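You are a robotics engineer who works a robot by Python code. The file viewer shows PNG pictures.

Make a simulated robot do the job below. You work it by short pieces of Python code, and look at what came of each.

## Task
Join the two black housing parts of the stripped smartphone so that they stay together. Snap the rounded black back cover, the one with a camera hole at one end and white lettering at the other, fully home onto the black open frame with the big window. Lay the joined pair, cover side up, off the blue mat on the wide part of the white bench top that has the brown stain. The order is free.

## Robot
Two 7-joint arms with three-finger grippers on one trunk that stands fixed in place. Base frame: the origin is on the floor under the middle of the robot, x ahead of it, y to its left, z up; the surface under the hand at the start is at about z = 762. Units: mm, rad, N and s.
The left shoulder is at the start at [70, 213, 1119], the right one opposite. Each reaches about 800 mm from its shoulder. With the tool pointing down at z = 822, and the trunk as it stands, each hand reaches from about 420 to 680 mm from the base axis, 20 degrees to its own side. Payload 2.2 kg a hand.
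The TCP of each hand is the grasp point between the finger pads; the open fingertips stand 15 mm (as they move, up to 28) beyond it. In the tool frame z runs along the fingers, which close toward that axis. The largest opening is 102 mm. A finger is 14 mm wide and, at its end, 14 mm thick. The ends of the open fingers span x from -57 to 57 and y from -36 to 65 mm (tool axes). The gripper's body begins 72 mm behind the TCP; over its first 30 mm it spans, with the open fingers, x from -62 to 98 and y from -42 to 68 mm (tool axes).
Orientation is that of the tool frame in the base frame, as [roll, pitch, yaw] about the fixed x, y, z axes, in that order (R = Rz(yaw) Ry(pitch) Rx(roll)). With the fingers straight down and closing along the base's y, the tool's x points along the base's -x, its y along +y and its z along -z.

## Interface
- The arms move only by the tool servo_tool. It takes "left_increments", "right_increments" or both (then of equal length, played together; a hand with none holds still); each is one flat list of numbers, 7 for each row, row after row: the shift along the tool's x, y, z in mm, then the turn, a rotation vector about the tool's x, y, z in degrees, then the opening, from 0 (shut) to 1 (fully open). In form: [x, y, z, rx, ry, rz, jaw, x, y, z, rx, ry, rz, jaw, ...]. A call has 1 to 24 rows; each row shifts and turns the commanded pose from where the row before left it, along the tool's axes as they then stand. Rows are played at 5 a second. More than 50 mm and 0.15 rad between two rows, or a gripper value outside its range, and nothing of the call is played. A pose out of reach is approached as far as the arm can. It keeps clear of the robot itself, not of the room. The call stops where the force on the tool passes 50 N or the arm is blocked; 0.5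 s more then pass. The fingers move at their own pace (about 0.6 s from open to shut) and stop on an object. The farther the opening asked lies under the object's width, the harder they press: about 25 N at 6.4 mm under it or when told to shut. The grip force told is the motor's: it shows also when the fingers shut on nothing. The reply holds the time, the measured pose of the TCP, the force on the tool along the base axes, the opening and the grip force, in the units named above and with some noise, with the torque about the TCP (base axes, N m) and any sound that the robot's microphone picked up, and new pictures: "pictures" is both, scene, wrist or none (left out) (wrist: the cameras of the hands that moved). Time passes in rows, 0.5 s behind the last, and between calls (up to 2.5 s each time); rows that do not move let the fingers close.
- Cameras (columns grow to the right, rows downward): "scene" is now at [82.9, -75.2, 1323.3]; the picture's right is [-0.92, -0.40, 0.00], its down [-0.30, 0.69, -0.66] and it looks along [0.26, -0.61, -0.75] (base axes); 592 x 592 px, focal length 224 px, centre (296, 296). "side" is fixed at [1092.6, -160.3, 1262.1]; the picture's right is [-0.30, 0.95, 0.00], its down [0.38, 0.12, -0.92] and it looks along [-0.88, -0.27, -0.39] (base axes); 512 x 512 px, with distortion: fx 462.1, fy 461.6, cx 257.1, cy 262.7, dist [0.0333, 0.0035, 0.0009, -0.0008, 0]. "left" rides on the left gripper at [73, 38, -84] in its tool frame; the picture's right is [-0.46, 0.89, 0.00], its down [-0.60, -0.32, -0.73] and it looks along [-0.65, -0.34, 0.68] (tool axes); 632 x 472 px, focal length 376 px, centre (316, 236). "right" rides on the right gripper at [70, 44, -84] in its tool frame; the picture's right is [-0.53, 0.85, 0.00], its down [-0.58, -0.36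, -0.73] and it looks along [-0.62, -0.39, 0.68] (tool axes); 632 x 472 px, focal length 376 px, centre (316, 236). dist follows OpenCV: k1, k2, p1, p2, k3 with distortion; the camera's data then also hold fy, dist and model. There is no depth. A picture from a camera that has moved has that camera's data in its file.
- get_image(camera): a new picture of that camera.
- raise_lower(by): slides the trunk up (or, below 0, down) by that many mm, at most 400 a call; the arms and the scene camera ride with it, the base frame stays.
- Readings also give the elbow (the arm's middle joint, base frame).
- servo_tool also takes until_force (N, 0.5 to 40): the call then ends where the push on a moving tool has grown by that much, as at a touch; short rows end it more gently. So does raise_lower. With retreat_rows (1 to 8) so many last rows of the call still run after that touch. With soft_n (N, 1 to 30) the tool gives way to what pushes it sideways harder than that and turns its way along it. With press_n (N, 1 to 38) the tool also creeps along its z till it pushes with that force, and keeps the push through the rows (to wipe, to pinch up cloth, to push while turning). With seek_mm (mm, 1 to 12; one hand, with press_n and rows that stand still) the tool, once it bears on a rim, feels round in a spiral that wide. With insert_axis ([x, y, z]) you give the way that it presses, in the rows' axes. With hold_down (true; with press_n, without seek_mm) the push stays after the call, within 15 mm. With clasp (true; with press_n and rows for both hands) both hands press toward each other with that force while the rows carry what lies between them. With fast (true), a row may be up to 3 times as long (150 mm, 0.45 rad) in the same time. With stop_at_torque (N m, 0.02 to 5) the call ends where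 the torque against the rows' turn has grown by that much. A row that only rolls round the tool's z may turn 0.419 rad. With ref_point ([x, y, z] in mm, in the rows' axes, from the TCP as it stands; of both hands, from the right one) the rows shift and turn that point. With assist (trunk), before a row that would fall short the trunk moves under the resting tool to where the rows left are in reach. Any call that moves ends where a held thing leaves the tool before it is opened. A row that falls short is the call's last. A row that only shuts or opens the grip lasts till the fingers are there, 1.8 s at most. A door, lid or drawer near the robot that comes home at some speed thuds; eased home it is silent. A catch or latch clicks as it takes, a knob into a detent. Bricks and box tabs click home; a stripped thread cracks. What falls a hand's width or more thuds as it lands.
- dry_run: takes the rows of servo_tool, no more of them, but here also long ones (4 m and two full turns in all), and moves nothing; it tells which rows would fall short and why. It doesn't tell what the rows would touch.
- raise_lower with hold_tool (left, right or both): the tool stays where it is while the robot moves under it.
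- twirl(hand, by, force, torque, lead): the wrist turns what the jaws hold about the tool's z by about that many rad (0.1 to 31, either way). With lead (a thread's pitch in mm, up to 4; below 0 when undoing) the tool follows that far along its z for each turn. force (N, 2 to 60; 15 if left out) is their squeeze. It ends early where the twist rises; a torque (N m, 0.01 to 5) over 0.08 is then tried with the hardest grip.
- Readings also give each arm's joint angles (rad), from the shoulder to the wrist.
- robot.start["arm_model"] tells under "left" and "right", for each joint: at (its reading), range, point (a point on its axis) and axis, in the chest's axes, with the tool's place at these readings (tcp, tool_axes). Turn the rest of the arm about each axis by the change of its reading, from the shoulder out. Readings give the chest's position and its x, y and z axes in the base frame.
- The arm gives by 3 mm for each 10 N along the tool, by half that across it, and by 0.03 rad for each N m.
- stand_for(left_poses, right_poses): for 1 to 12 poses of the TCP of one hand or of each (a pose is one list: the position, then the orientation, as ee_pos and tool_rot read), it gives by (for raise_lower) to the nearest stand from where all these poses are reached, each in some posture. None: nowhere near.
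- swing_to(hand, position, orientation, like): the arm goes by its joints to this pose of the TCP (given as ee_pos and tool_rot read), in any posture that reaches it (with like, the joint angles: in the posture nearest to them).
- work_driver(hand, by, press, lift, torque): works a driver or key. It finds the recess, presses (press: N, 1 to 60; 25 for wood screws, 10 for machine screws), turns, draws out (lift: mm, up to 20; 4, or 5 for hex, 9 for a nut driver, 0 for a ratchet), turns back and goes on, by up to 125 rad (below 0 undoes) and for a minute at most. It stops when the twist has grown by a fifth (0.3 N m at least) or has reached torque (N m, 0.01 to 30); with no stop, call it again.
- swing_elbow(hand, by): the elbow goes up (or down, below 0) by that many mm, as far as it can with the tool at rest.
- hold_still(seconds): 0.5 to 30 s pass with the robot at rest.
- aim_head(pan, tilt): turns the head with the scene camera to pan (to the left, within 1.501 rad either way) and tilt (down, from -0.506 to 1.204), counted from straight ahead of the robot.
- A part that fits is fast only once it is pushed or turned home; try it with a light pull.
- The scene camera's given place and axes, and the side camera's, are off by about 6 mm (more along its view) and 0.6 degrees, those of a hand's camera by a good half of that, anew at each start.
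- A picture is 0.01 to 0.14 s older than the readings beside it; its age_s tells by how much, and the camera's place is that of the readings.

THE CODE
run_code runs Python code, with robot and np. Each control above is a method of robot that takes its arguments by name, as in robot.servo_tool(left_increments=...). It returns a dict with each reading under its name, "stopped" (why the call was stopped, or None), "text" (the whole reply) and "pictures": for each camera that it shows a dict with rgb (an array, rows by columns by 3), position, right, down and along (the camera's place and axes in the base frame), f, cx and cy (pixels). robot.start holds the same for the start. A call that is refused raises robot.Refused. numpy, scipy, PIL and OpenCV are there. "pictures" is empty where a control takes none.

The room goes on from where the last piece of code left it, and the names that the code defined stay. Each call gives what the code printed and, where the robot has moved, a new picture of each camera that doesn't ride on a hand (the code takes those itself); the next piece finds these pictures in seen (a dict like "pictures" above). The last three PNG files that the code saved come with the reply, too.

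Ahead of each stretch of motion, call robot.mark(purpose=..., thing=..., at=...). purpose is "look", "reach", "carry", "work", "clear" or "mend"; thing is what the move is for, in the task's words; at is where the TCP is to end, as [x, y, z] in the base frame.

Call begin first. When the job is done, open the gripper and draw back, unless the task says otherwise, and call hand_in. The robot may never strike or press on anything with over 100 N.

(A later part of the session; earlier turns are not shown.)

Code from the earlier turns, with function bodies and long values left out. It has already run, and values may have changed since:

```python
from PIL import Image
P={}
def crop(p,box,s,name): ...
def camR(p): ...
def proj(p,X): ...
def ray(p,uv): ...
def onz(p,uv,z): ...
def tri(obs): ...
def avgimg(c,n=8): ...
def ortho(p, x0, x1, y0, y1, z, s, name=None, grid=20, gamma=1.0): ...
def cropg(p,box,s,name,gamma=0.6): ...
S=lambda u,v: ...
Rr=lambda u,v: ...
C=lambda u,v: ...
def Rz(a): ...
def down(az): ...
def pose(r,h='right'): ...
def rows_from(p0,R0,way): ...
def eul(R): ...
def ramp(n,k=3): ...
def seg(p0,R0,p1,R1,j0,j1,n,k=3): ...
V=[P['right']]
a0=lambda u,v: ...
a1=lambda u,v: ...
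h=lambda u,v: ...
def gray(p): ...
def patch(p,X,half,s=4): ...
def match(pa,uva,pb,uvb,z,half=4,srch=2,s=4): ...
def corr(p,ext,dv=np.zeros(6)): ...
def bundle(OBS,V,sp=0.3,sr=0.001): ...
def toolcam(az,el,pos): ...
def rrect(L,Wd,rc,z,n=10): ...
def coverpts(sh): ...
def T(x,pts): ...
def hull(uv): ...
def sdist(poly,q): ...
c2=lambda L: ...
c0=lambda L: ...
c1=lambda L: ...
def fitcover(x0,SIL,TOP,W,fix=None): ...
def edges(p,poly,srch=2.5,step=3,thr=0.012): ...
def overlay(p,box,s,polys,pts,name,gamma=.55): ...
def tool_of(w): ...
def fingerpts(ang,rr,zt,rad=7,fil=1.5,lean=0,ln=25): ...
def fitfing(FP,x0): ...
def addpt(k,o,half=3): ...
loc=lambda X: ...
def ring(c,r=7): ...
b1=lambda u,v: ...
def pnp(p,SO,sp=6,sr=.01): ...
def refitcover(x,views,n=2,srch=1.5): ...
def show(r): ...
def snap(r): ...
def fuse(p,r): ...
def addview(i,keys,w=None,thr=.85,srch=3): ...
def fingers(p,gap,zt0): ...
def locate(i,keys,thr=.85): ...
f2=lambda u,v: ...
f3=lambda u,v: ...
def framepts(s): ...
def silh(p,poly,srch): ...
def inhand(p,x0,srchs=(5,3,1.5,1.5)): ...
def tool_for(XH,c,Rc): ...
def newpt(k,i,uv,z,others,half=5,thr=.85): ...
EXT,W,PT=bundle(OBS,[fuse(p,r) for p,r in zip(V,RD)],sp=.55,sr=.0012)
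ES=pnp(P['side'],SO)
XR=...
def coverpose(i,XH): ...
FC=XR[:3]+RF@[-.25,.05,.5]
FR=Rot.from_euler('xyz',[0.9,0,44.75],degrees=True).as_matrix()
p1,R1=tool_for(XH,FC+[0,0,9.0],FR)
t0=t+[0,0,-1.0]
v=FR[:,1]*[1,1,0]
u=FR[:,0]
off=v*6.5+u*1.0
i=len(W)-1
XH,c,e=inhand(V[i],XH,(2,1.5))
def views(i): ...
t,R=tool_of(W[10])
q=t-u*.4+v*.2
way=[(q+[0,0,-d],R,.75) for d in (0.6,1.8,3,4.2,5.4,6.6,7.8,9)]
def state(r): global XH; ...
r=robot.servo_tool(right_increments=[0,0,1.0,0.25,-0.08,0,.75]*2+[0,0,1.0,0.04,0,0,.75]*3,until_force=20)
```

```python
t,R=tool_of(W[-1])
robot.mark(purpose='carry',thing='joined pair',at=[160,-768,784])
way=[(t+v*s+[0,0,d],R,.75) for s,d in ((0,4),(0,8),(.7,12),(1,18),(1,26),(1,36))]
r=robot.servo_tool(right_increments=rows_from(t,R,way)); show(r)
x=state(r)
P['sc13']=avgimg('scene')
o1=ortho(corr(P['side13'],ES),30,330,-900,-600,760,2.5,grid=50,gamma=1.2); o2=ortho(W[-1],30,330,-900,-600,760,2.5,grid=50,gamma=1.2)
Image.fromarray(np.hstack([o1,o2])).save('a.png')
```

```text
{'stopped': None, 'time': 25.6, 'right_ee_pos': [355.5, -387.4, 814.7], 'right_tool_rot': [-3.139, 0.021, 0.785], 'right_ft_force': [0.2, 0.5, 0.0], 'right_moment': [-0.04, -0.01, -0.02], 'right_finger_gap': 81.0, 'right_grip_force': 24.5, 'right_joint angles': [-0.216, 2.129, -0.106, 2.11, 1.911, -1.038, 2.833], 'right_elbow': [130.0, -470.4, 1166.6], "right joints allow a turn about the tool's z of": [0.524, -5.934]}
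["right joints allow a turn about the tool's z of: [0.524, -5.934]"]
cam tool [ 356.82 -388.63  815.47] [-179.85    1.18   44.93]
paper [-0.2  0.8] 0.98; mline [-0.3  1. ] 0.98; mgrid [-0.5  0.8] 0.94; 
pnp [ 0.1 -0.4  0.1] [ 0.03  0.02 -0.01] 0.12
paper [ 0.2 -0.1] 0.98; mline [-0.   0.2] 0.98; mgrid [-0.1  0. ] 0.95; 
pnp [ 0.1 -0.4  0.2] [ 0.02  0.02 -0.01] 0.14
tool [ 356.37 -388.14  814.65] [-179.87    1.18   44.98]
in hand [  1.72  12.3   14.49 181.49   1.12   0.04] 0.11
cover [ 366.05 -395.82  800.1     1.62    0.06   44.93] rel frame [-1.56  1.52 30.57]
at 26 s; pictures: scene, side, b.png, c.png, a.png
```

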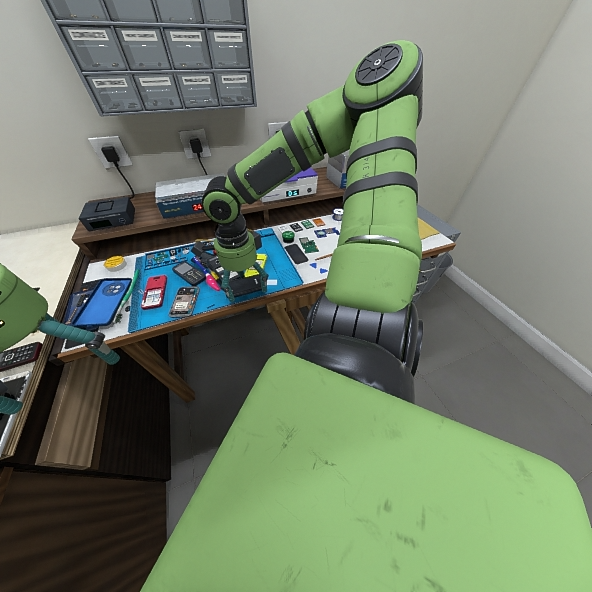

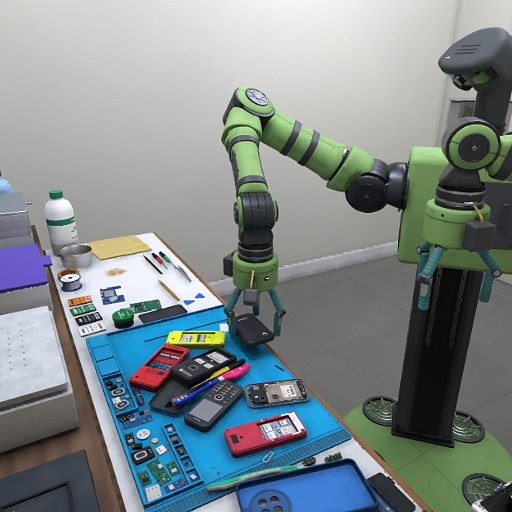

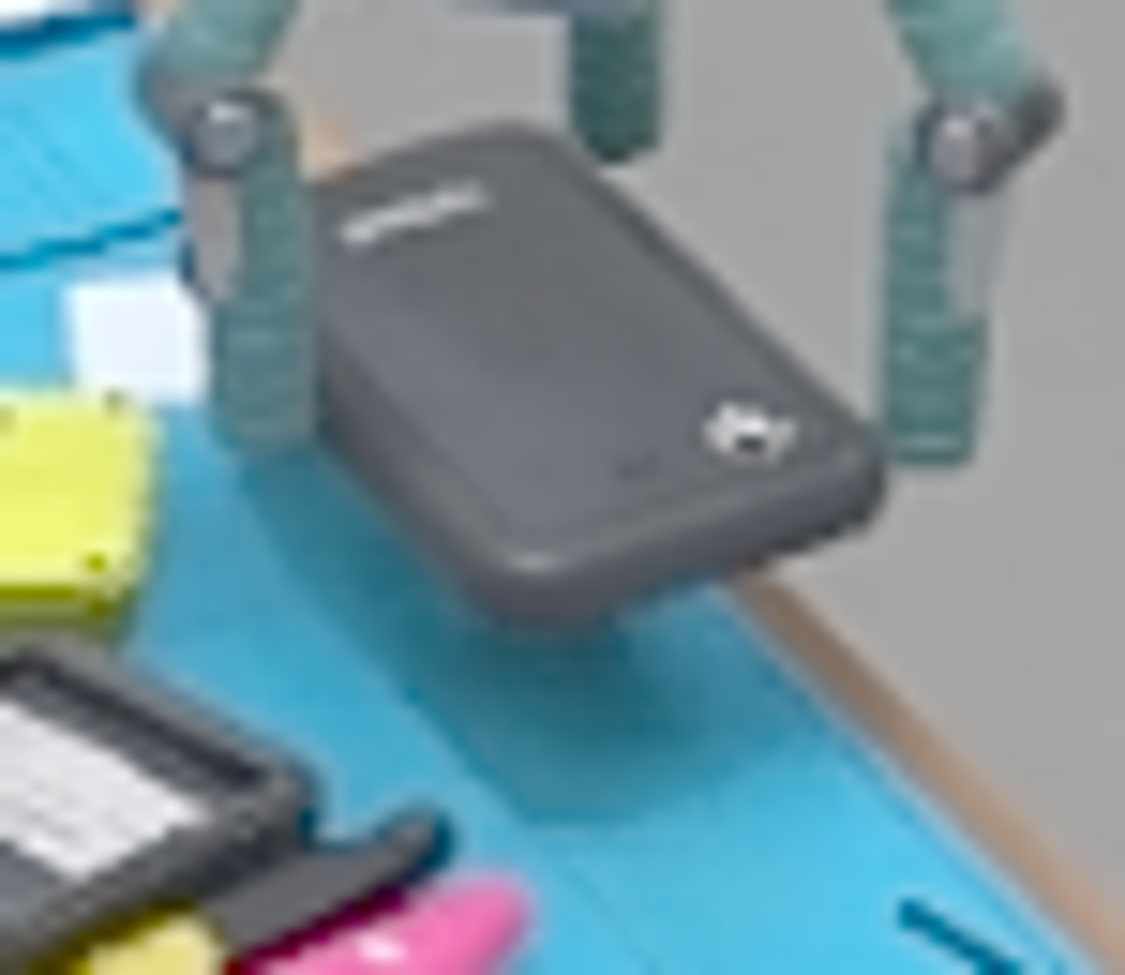

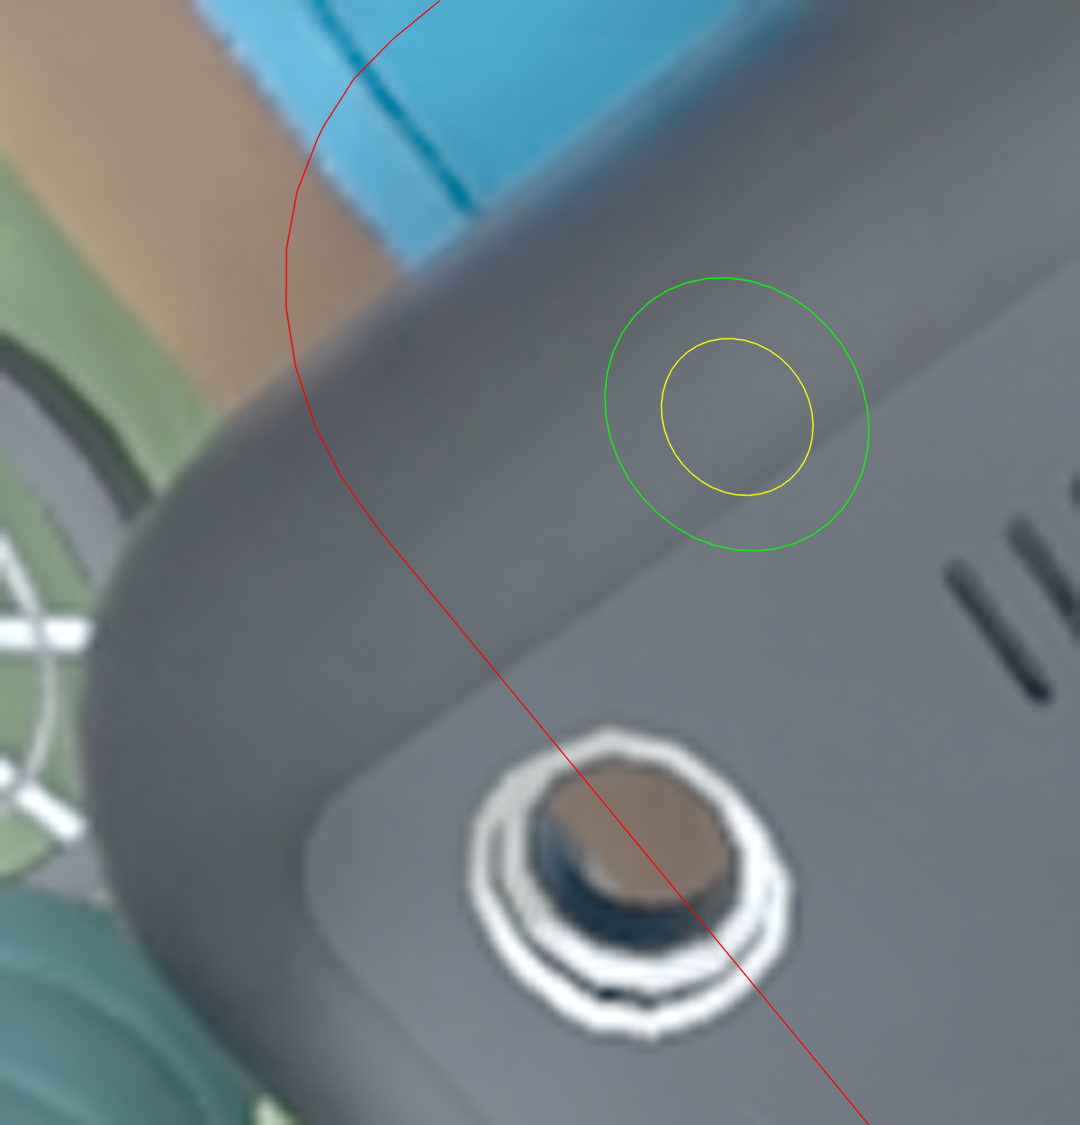

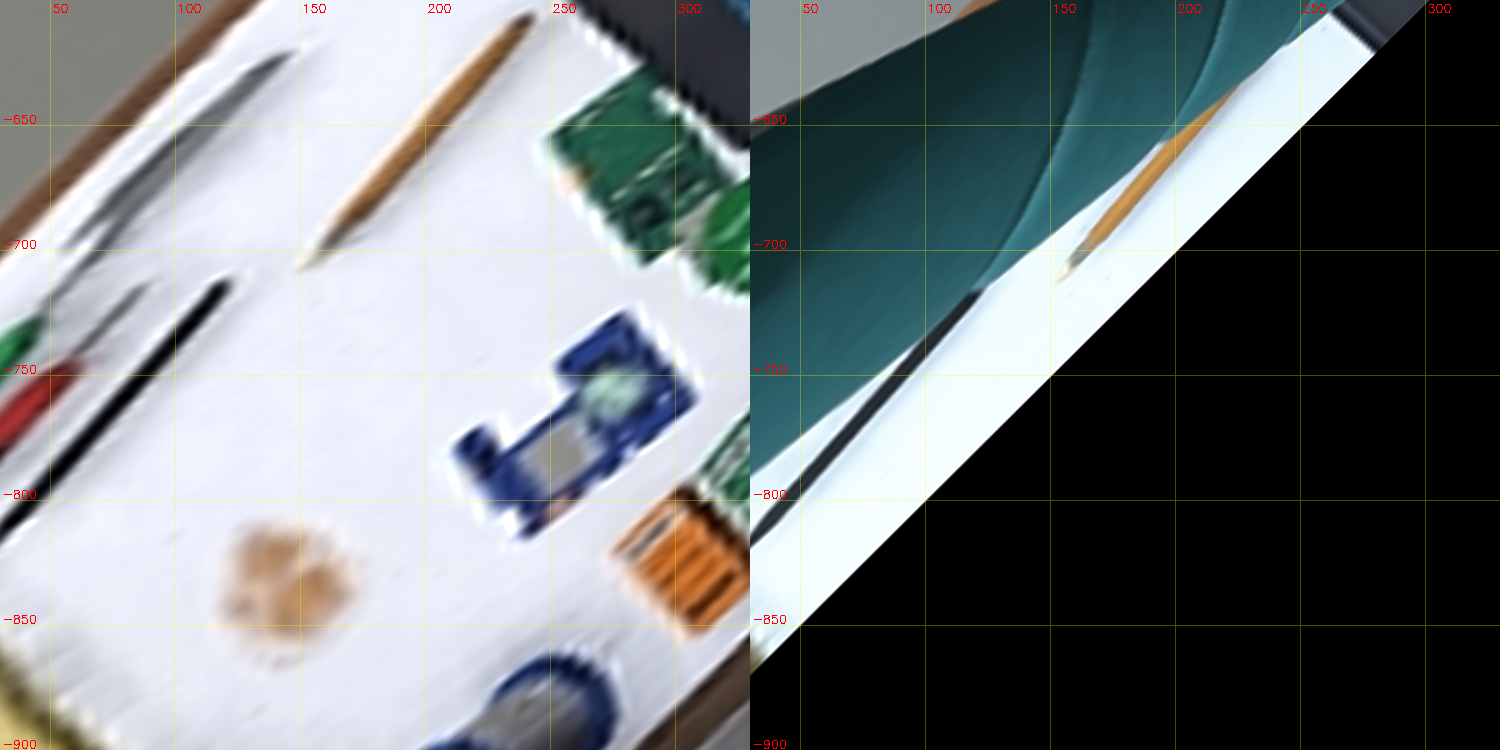

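```python
t,R=tool_of(W[-1]); pp,Rp=tool_for(XH,[171,-774,768.5],Rz(45))
ph=pp+[0,0,16]
way=seg(t,R,ph,Rp,.75,.75,15,4); s=ramp(15,4)
way=[(q+[0,0,22*np.sin(np.pi*k)**.8 if k<.999 else 0],Q,j) for (q,Q,j),k in zip(way,s)]
d=robot.dry_run(right_increments=rows_from(t,R,way+[(pp+[0,0,-4],Rp,.75),(pp+[0,0,40],Rp,.75)]))['text']; print(d,pp)
if d.startswith('every row'):
    robot.mark(purpose='carry',thing='joined pair',at=pp.round(1).tolist())
    r=robot.servo_tool(right_increments=rows_from(t,R,way)); show(r)
    snap(r); i=len(W)-1; XH,c,e=inhand(V[i],XH,(3,1.5)); x=coverpose(i,XH)
    cropg(V[i],(0,0,632,472),2,'a.png',.8)
    P['side14']=avgimg('side'); cropg(P['side14'],(75,225,195,325),10,'b.png',.9)
```

```text
every row is in reach [ 161.01447082 -766.05789061  782.69549075]
{'stopped': None, 'time': 29.2, 'right_ee_pos': [160.0, -764.7, 799.1], 'right_tool_rot': [3.119, 0.024, 0.778], 'right_ft_force': [0.3, 0.1, -1.1], 'right_moment': [0.05, -0.01, -0.01], 'right_finger_gap': 81.0, 'right_grip_force': 23.5, 'right_joint angles': [0.578, 1.861, -1.237, 0.857, 2.18, -1.258, 1.319], 'right_elbow': [45.0, -510.6, 1072.5], "right joints allow a turn about the tool's z of": [1.745, -4.363]}
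["right joints allow a turn about the tool's z of: [1.745, -4.363]"]
cam tool [ 160.94 -763.12  799.41] [178.76   1.25  44.53]
in hand [  1.68  12.31  14.44 181.54   1.09   0.06] 0.1
cover [ 170.77 -771.15  785.2     0.3     0.16   44.49] rel frame [-404.62 -127.14   15.68]
at 29 s; pictures: scene, side, a.png, b.png
```

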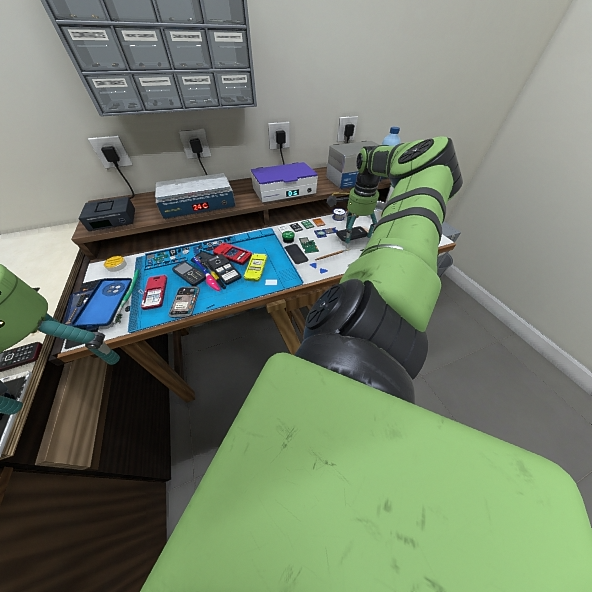

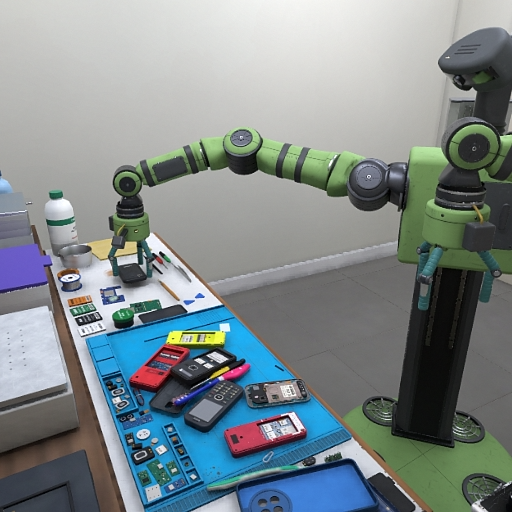

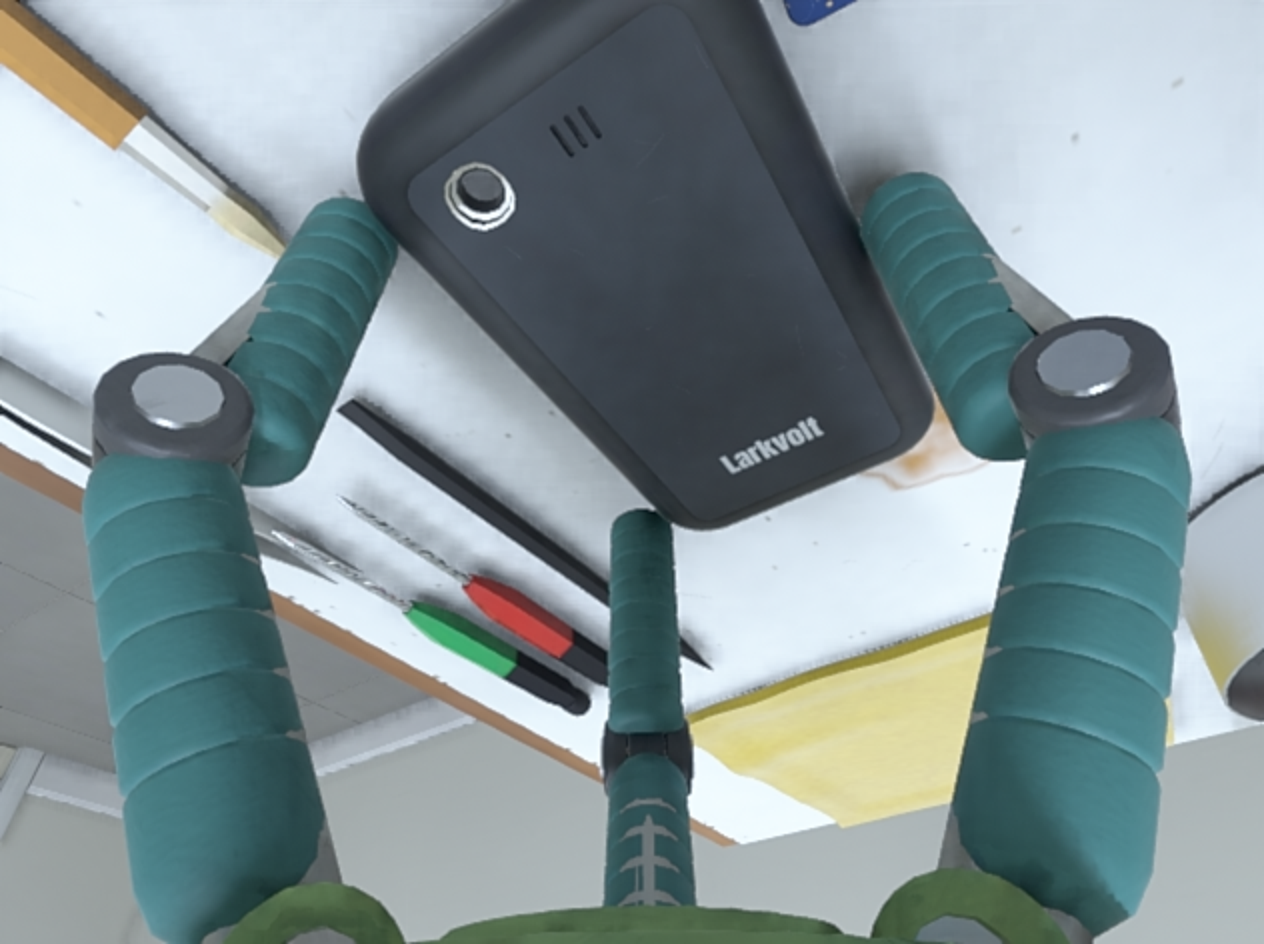

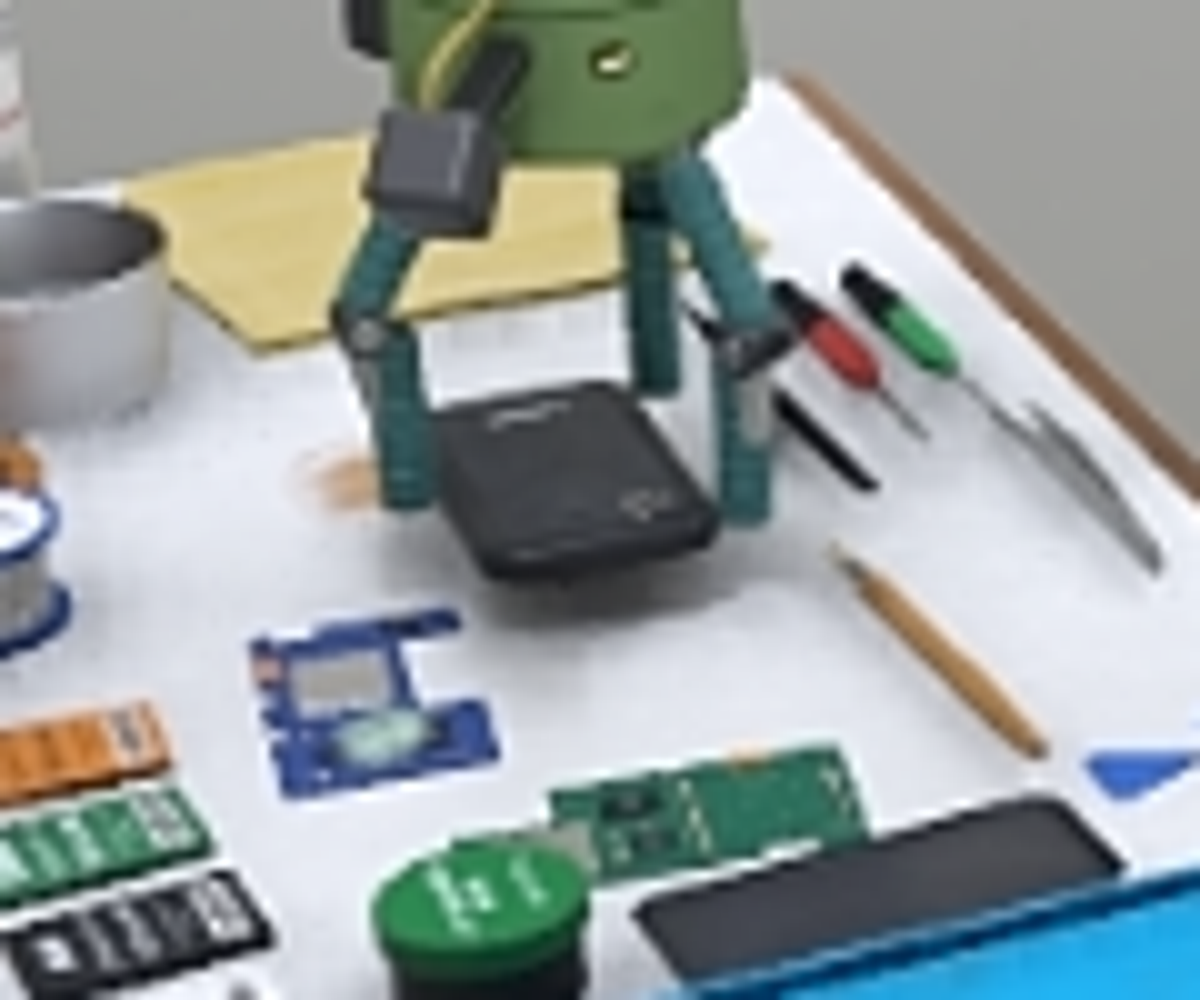

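```python
for n,uv in [('pcb',(795,22)),('brush',(283,250)),('brush2',(145,115)),('pen',(355,400))]:
    q=onz(W[-1],h(*uv),761); print(n,q.round(1),(Rz(x[5]).T@(q-x[:3])).round(1))
t,R=tool_of(W[-1]); sh=np.array([-4,-5,0.])
way=[(t+sh*k+[0,0,-d],R,.75) for k,d in((.4,4),(.8,8.5),(1,12),(1,14),(1,15.5),(1,17),(1,18.5),(1,20),(1,21.5),(1,23))]
r=robot.servo_tool(right_increments=rows_from(t,R,way),until_force=4); show(r)
snap(r); i=len(W)-1; XH,c,e=inhand(V[i],XH,(3,1.5)); x=coverpose(i,XH)
cropg(V[i],(0,0,632,472),2,'a.png',.8)
P['side15']=avgimg('side'); cropg(P['side15'],(75,225,195,325),10,'b.png',.9)
```

```text
pcb [ 211.3 -778.   761. ] [ 24.2 -33.3 -24.2]
brush [ 158.4 -701.   761. ] [ 40.3  58.8 -24.2]
brush2 [ 178.7 -683.   761. ] [ 67.4  57.3 -24.2]
pen [ 124.  -711.6  761. ] [  8.3  75.3 -24.2]
{'stopped': "stopped in row 9 (right hand): the force on the tool changed by as much as was asked; the commanded pose now lies on the row's line, as far along as the tool got", 'time': 31.5, 'right_ee_pos': [155.7, -770.3, 783.5], 'right_tool_rot': [3.116, 0.019, 0.776], 'right_ft_force': [-0.3, -0.5, 1.6], 'right_moment': [0.03, -0.11, -0.03], 'right_finger_gap': 81.0, 'right_grip_force': 23.4, 'right_joint angles': [0.595, 1.82, -1.29, 0.799, 2.206, -1.237, 1.279], 'right_elbow': [48.3, -511.8, 1059.1], "right joints allow a turn about the tool's z of": [1.745, -4.363]}
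["right joints allow a turn about the tool's z of: [1.745, -4.363]", "stopped in row 9 (right hand): the force on the tool changed by as much as was asked; the commanded pose now lies on the row's line, as far along as the tool got"]
cam tool [ 156.84 -770.18  781.73] [178.38   1.01  44.39]
in hand [  1.68  12.3   14.5  181.64   1.13   0.09] 0.1
cover [ 166.75 -778.25  767.56    0.02   -0.12   44.34] rel frame [-412.48 -129.34   -1.96]
at 32 s; pictures: scene, side, a.png, b.png
```

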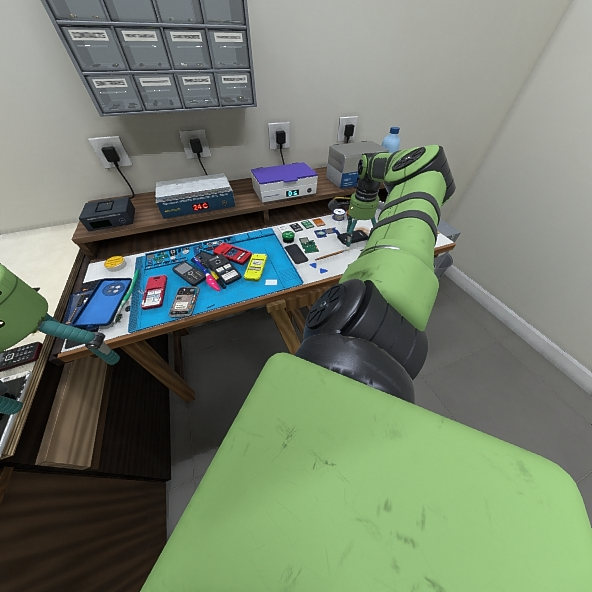

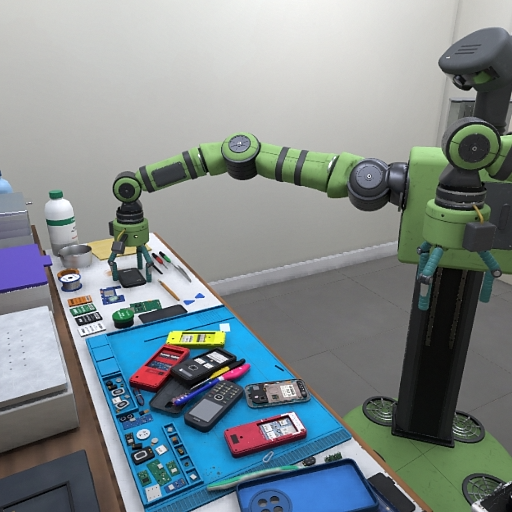

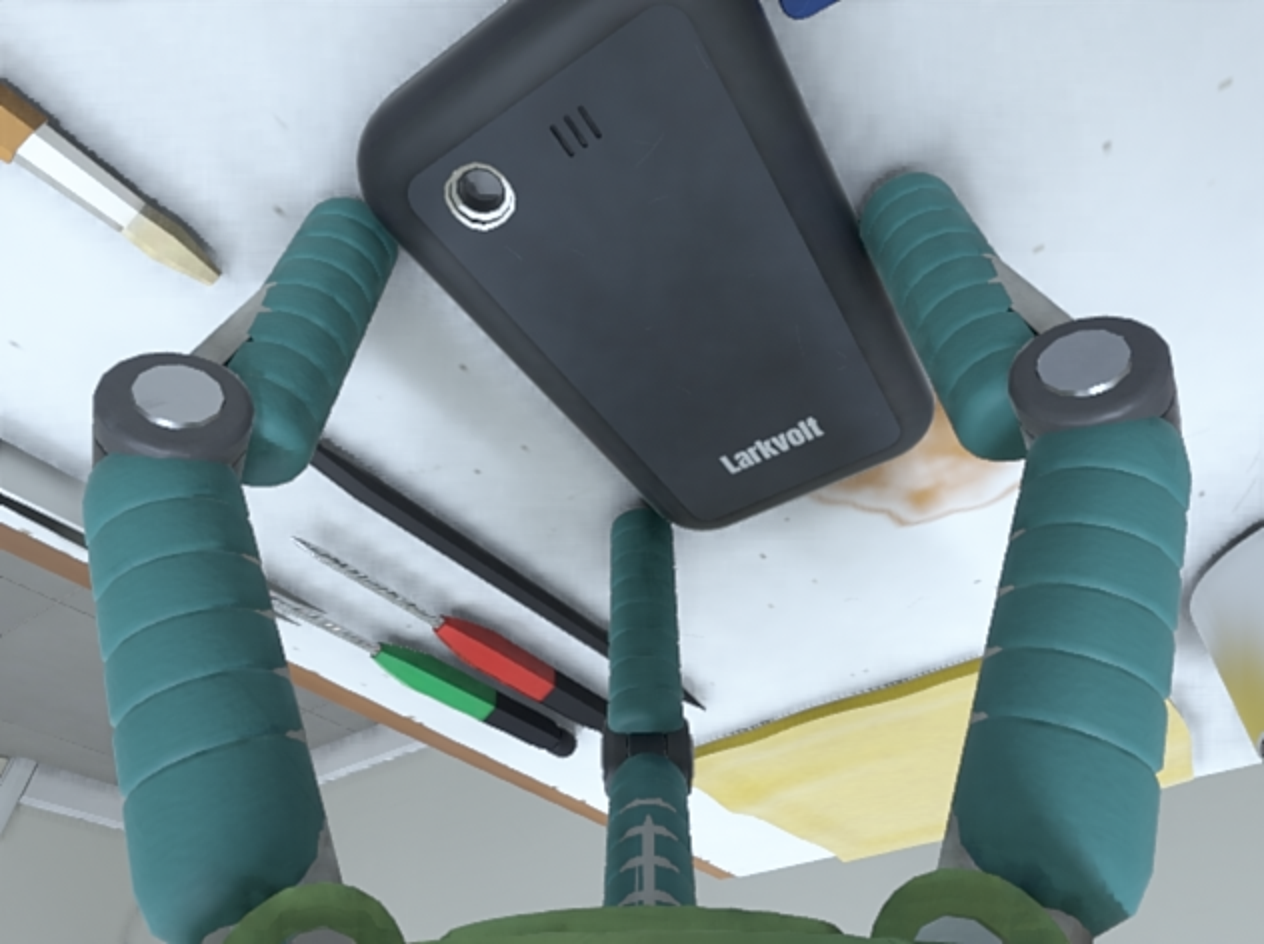

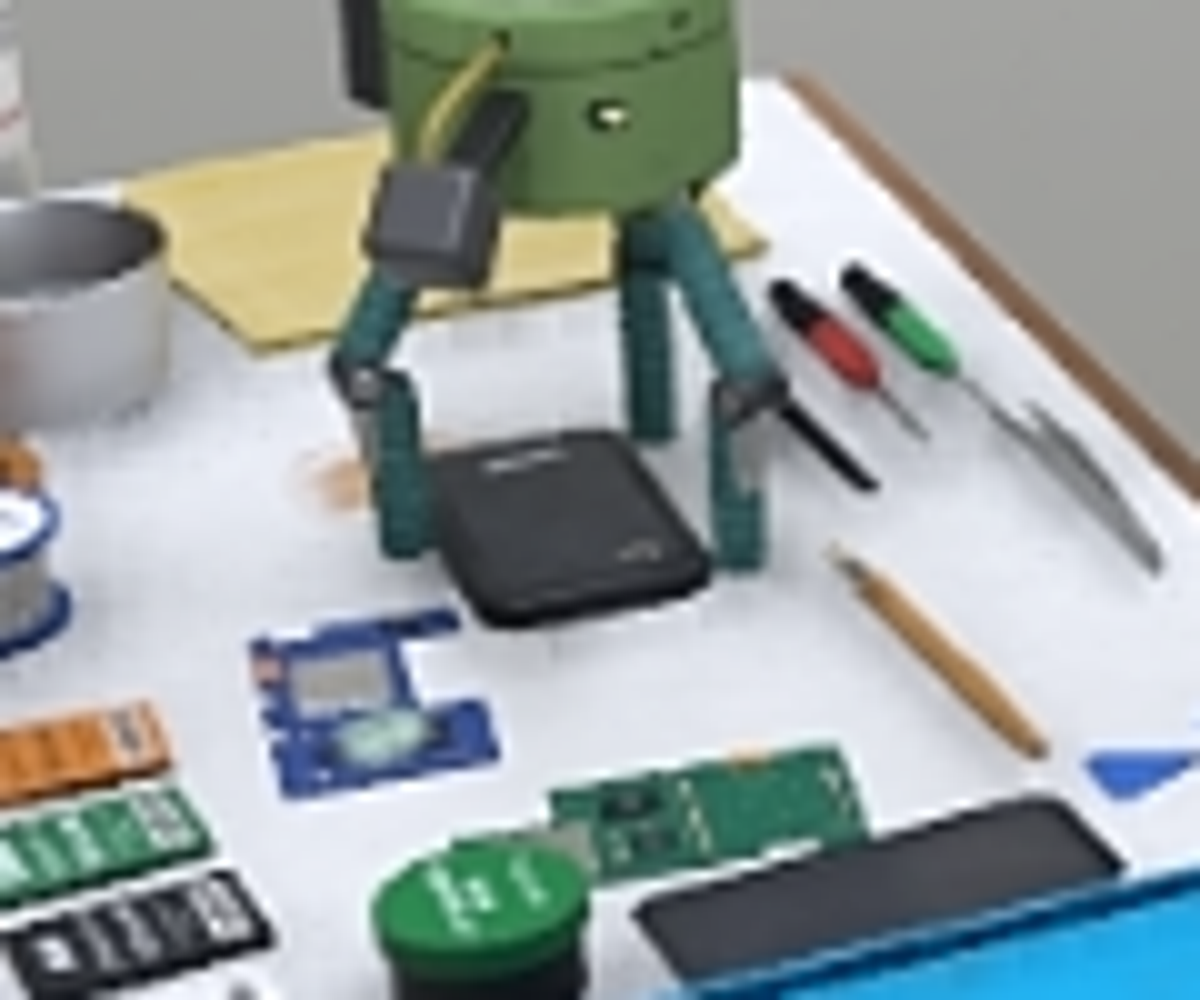

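```python
t,R=tool_of(W[-1]); end=t+[25,60,130]
robot.mark(purpose='clear',thing='joined pair',at=end.round(1).tolist())
r=robot.servo_tool(right_increments=[0,0,0,0,0,0,.93]); show(r)
snap(r); i=len(W)-1; X2,c,e=inhand(V[i],XH,(5,3,1.5)); x=coverpose(i,X2)
cropg(V[i],(0,0,632,472),2,'a.png',.8)
if np.abs(X2[3:5]-XH[3:5]).max()<0.7 and abs(X2[2]-XH[2])<1.0:
    way=[(t+[0,0,8],R,.93),(t+[0,0,25],R,.96),(t+[3,7,50],R,1),(t+[9,22,80],R,1),(t+[17,41,107],R,1),(t+[23,55,124],R,1),(end,R,1)]
    r=robot.servo_tool(right_increments=rows_from(t,R,way)); show(r); snap(r)
    cropg(V[-1],(0,0,632,472),2,'b.png',.8)
    P['sideE']=avgimg('side')
    im=Image.new('RGB',(1800,900))
    for k,n in enumerate(['side','sideE']):
        cropg(P[n],(40,212,340,512),3,'t.jpg',.9); im.paste(Image.open('t.jpg'),(k*900,0))
    im.save('c.png')
```

```text
{'stopped': None, 'time': 32.3, 'right_ee_pos': [156.2, -768.7, 781.8], 'right_tool_rot': [3.116, 0.018, 0.785], 'right_ft_force': [-0.8, -0.1, 0.2], 'right_mean force': [-0.36, -0.12, 1.0], 'right_moment': [-0.02, 0.01, -0.02], 'right_finger_gap': 92.8, 'right_grip_force': 0.1, 'right_joint angles': [0.597, 1.822, -1.293, 0.805, 2.206, -1.234, 1.272], 'right_elbow': [50.2, -509.6, 1066.1], "right joints allow a turn about the tool's z of": [1.745, -4.363]}
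["right joints allow a turn about the tool's z of: [1.745, -4.363]"]
cam tool [ 156.58 -770.35  781.47] [178.52   1.04  45.02]
in hand [  1.07  12.25  13.78 181.65   1.24   0.62] 0.1
cover [ 166.08 -778.67  768.      0.15   -0.21   44.43] rel frame [-413.24 -129.17   -1.52]
{'stopped': None, 'time': 34.2, 'right_ee_pos': [180.4, -707.4, 911.5], 'right_tool_rot': [3.115, 0.023, 0.786], 'right_ft_force': [0.3, -0.3, -0.8], 'right_moment': [-0.05, 0.02, 0.03], 'right_finger_gap': 100.0, 'right_grip_force': 0.0, 'right_joint angles': [0.55, 2.142, -1.004, 1.206, 2.133, -1.403, 1.539], 'right_elbow': [9.8, -479.8, 1147.7], "right joints allow a turn about the tool's z of": [1.745, -4.538]}
["right joints allow a turn about the tool's z of: [1.745, -4.538]"]
cam tool [ 181.93 -709.17  911.53] [178.4    1.23  44.81]
at 34 s; pictures: scene, side, a.png, b.png, c.png
```

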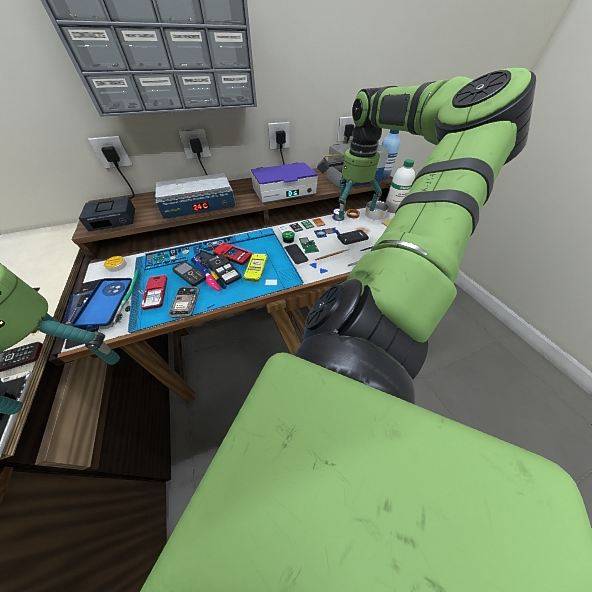

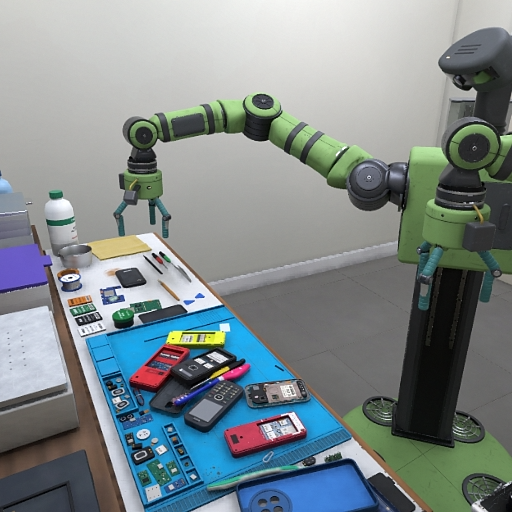

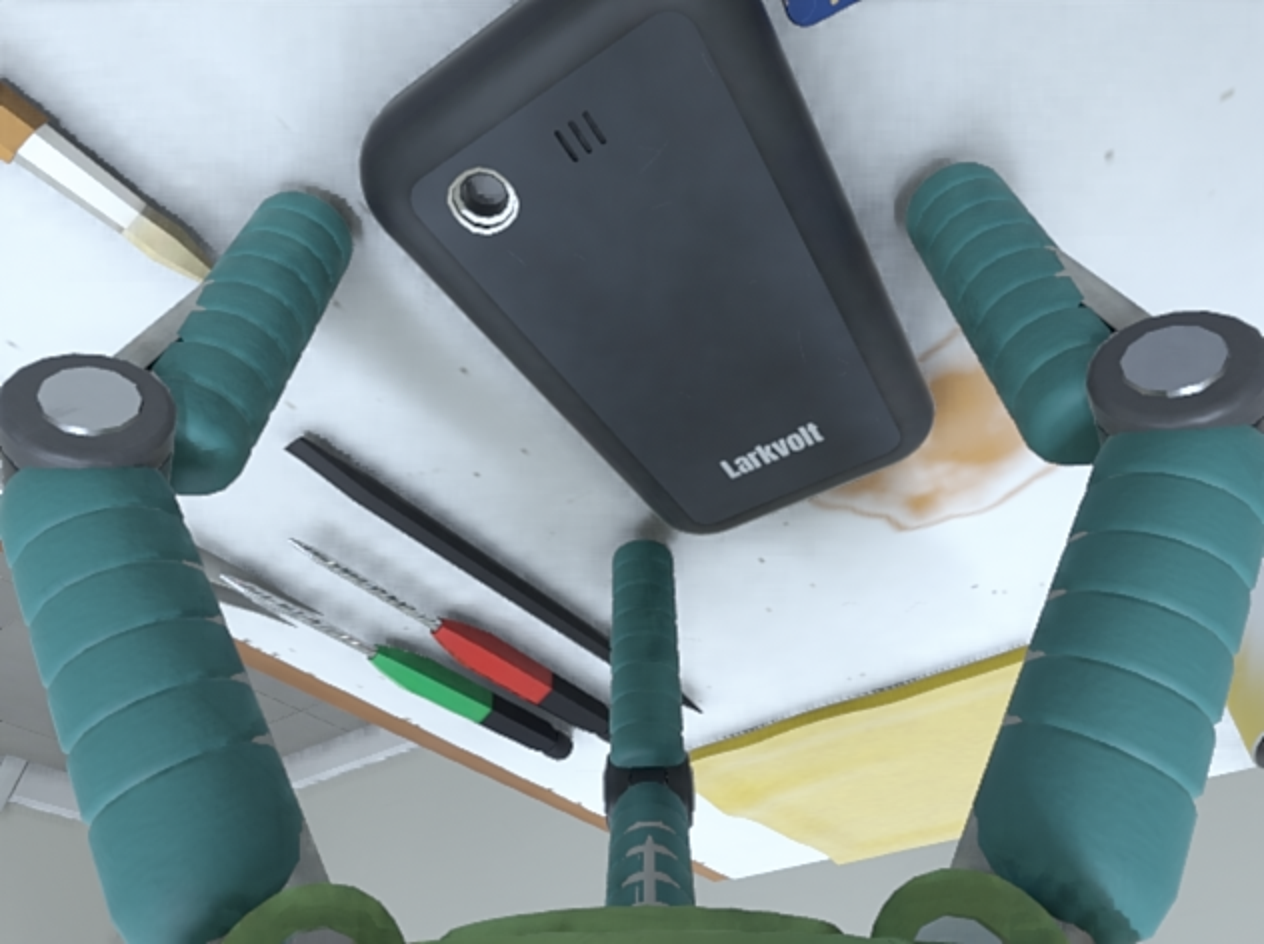

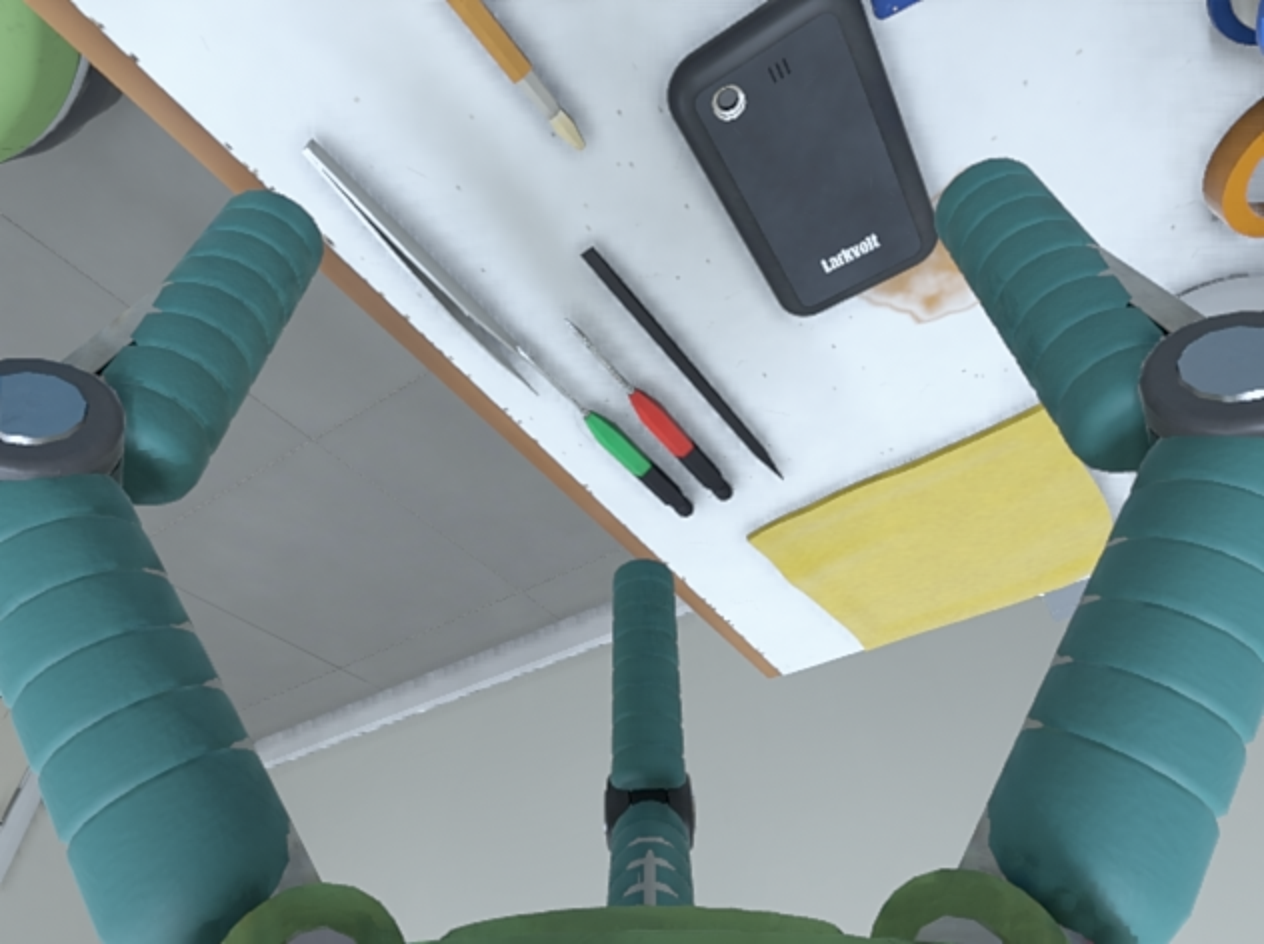

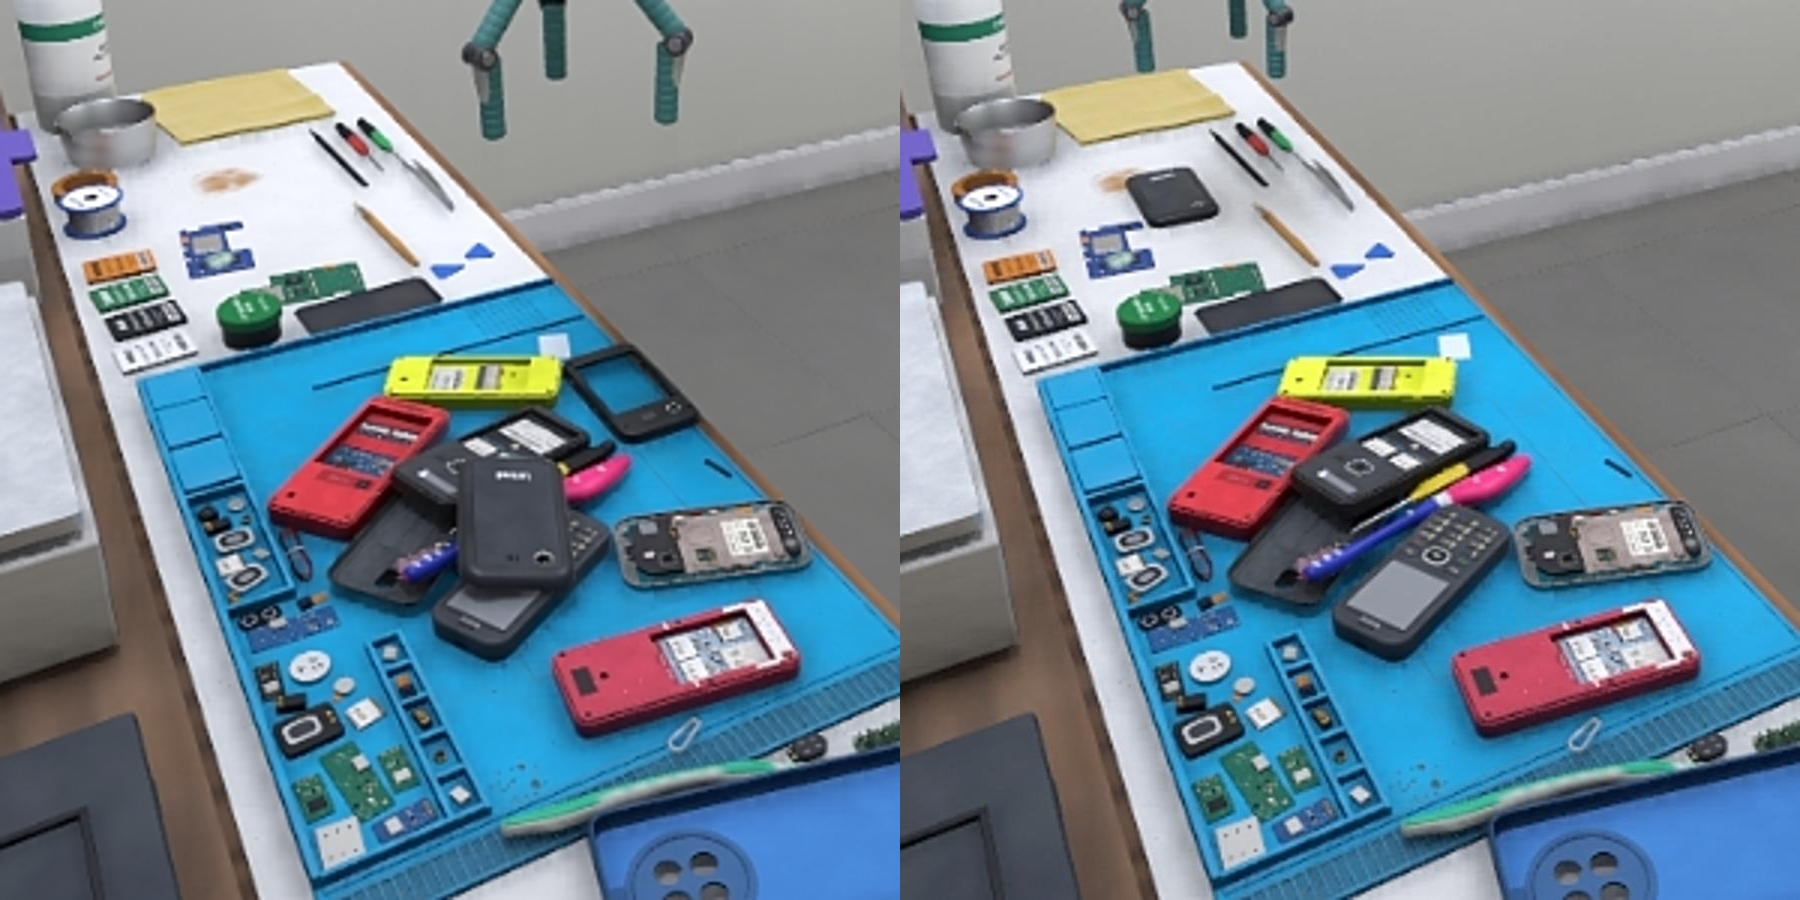

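Request:
hand_in()

```text
Handed in.
```

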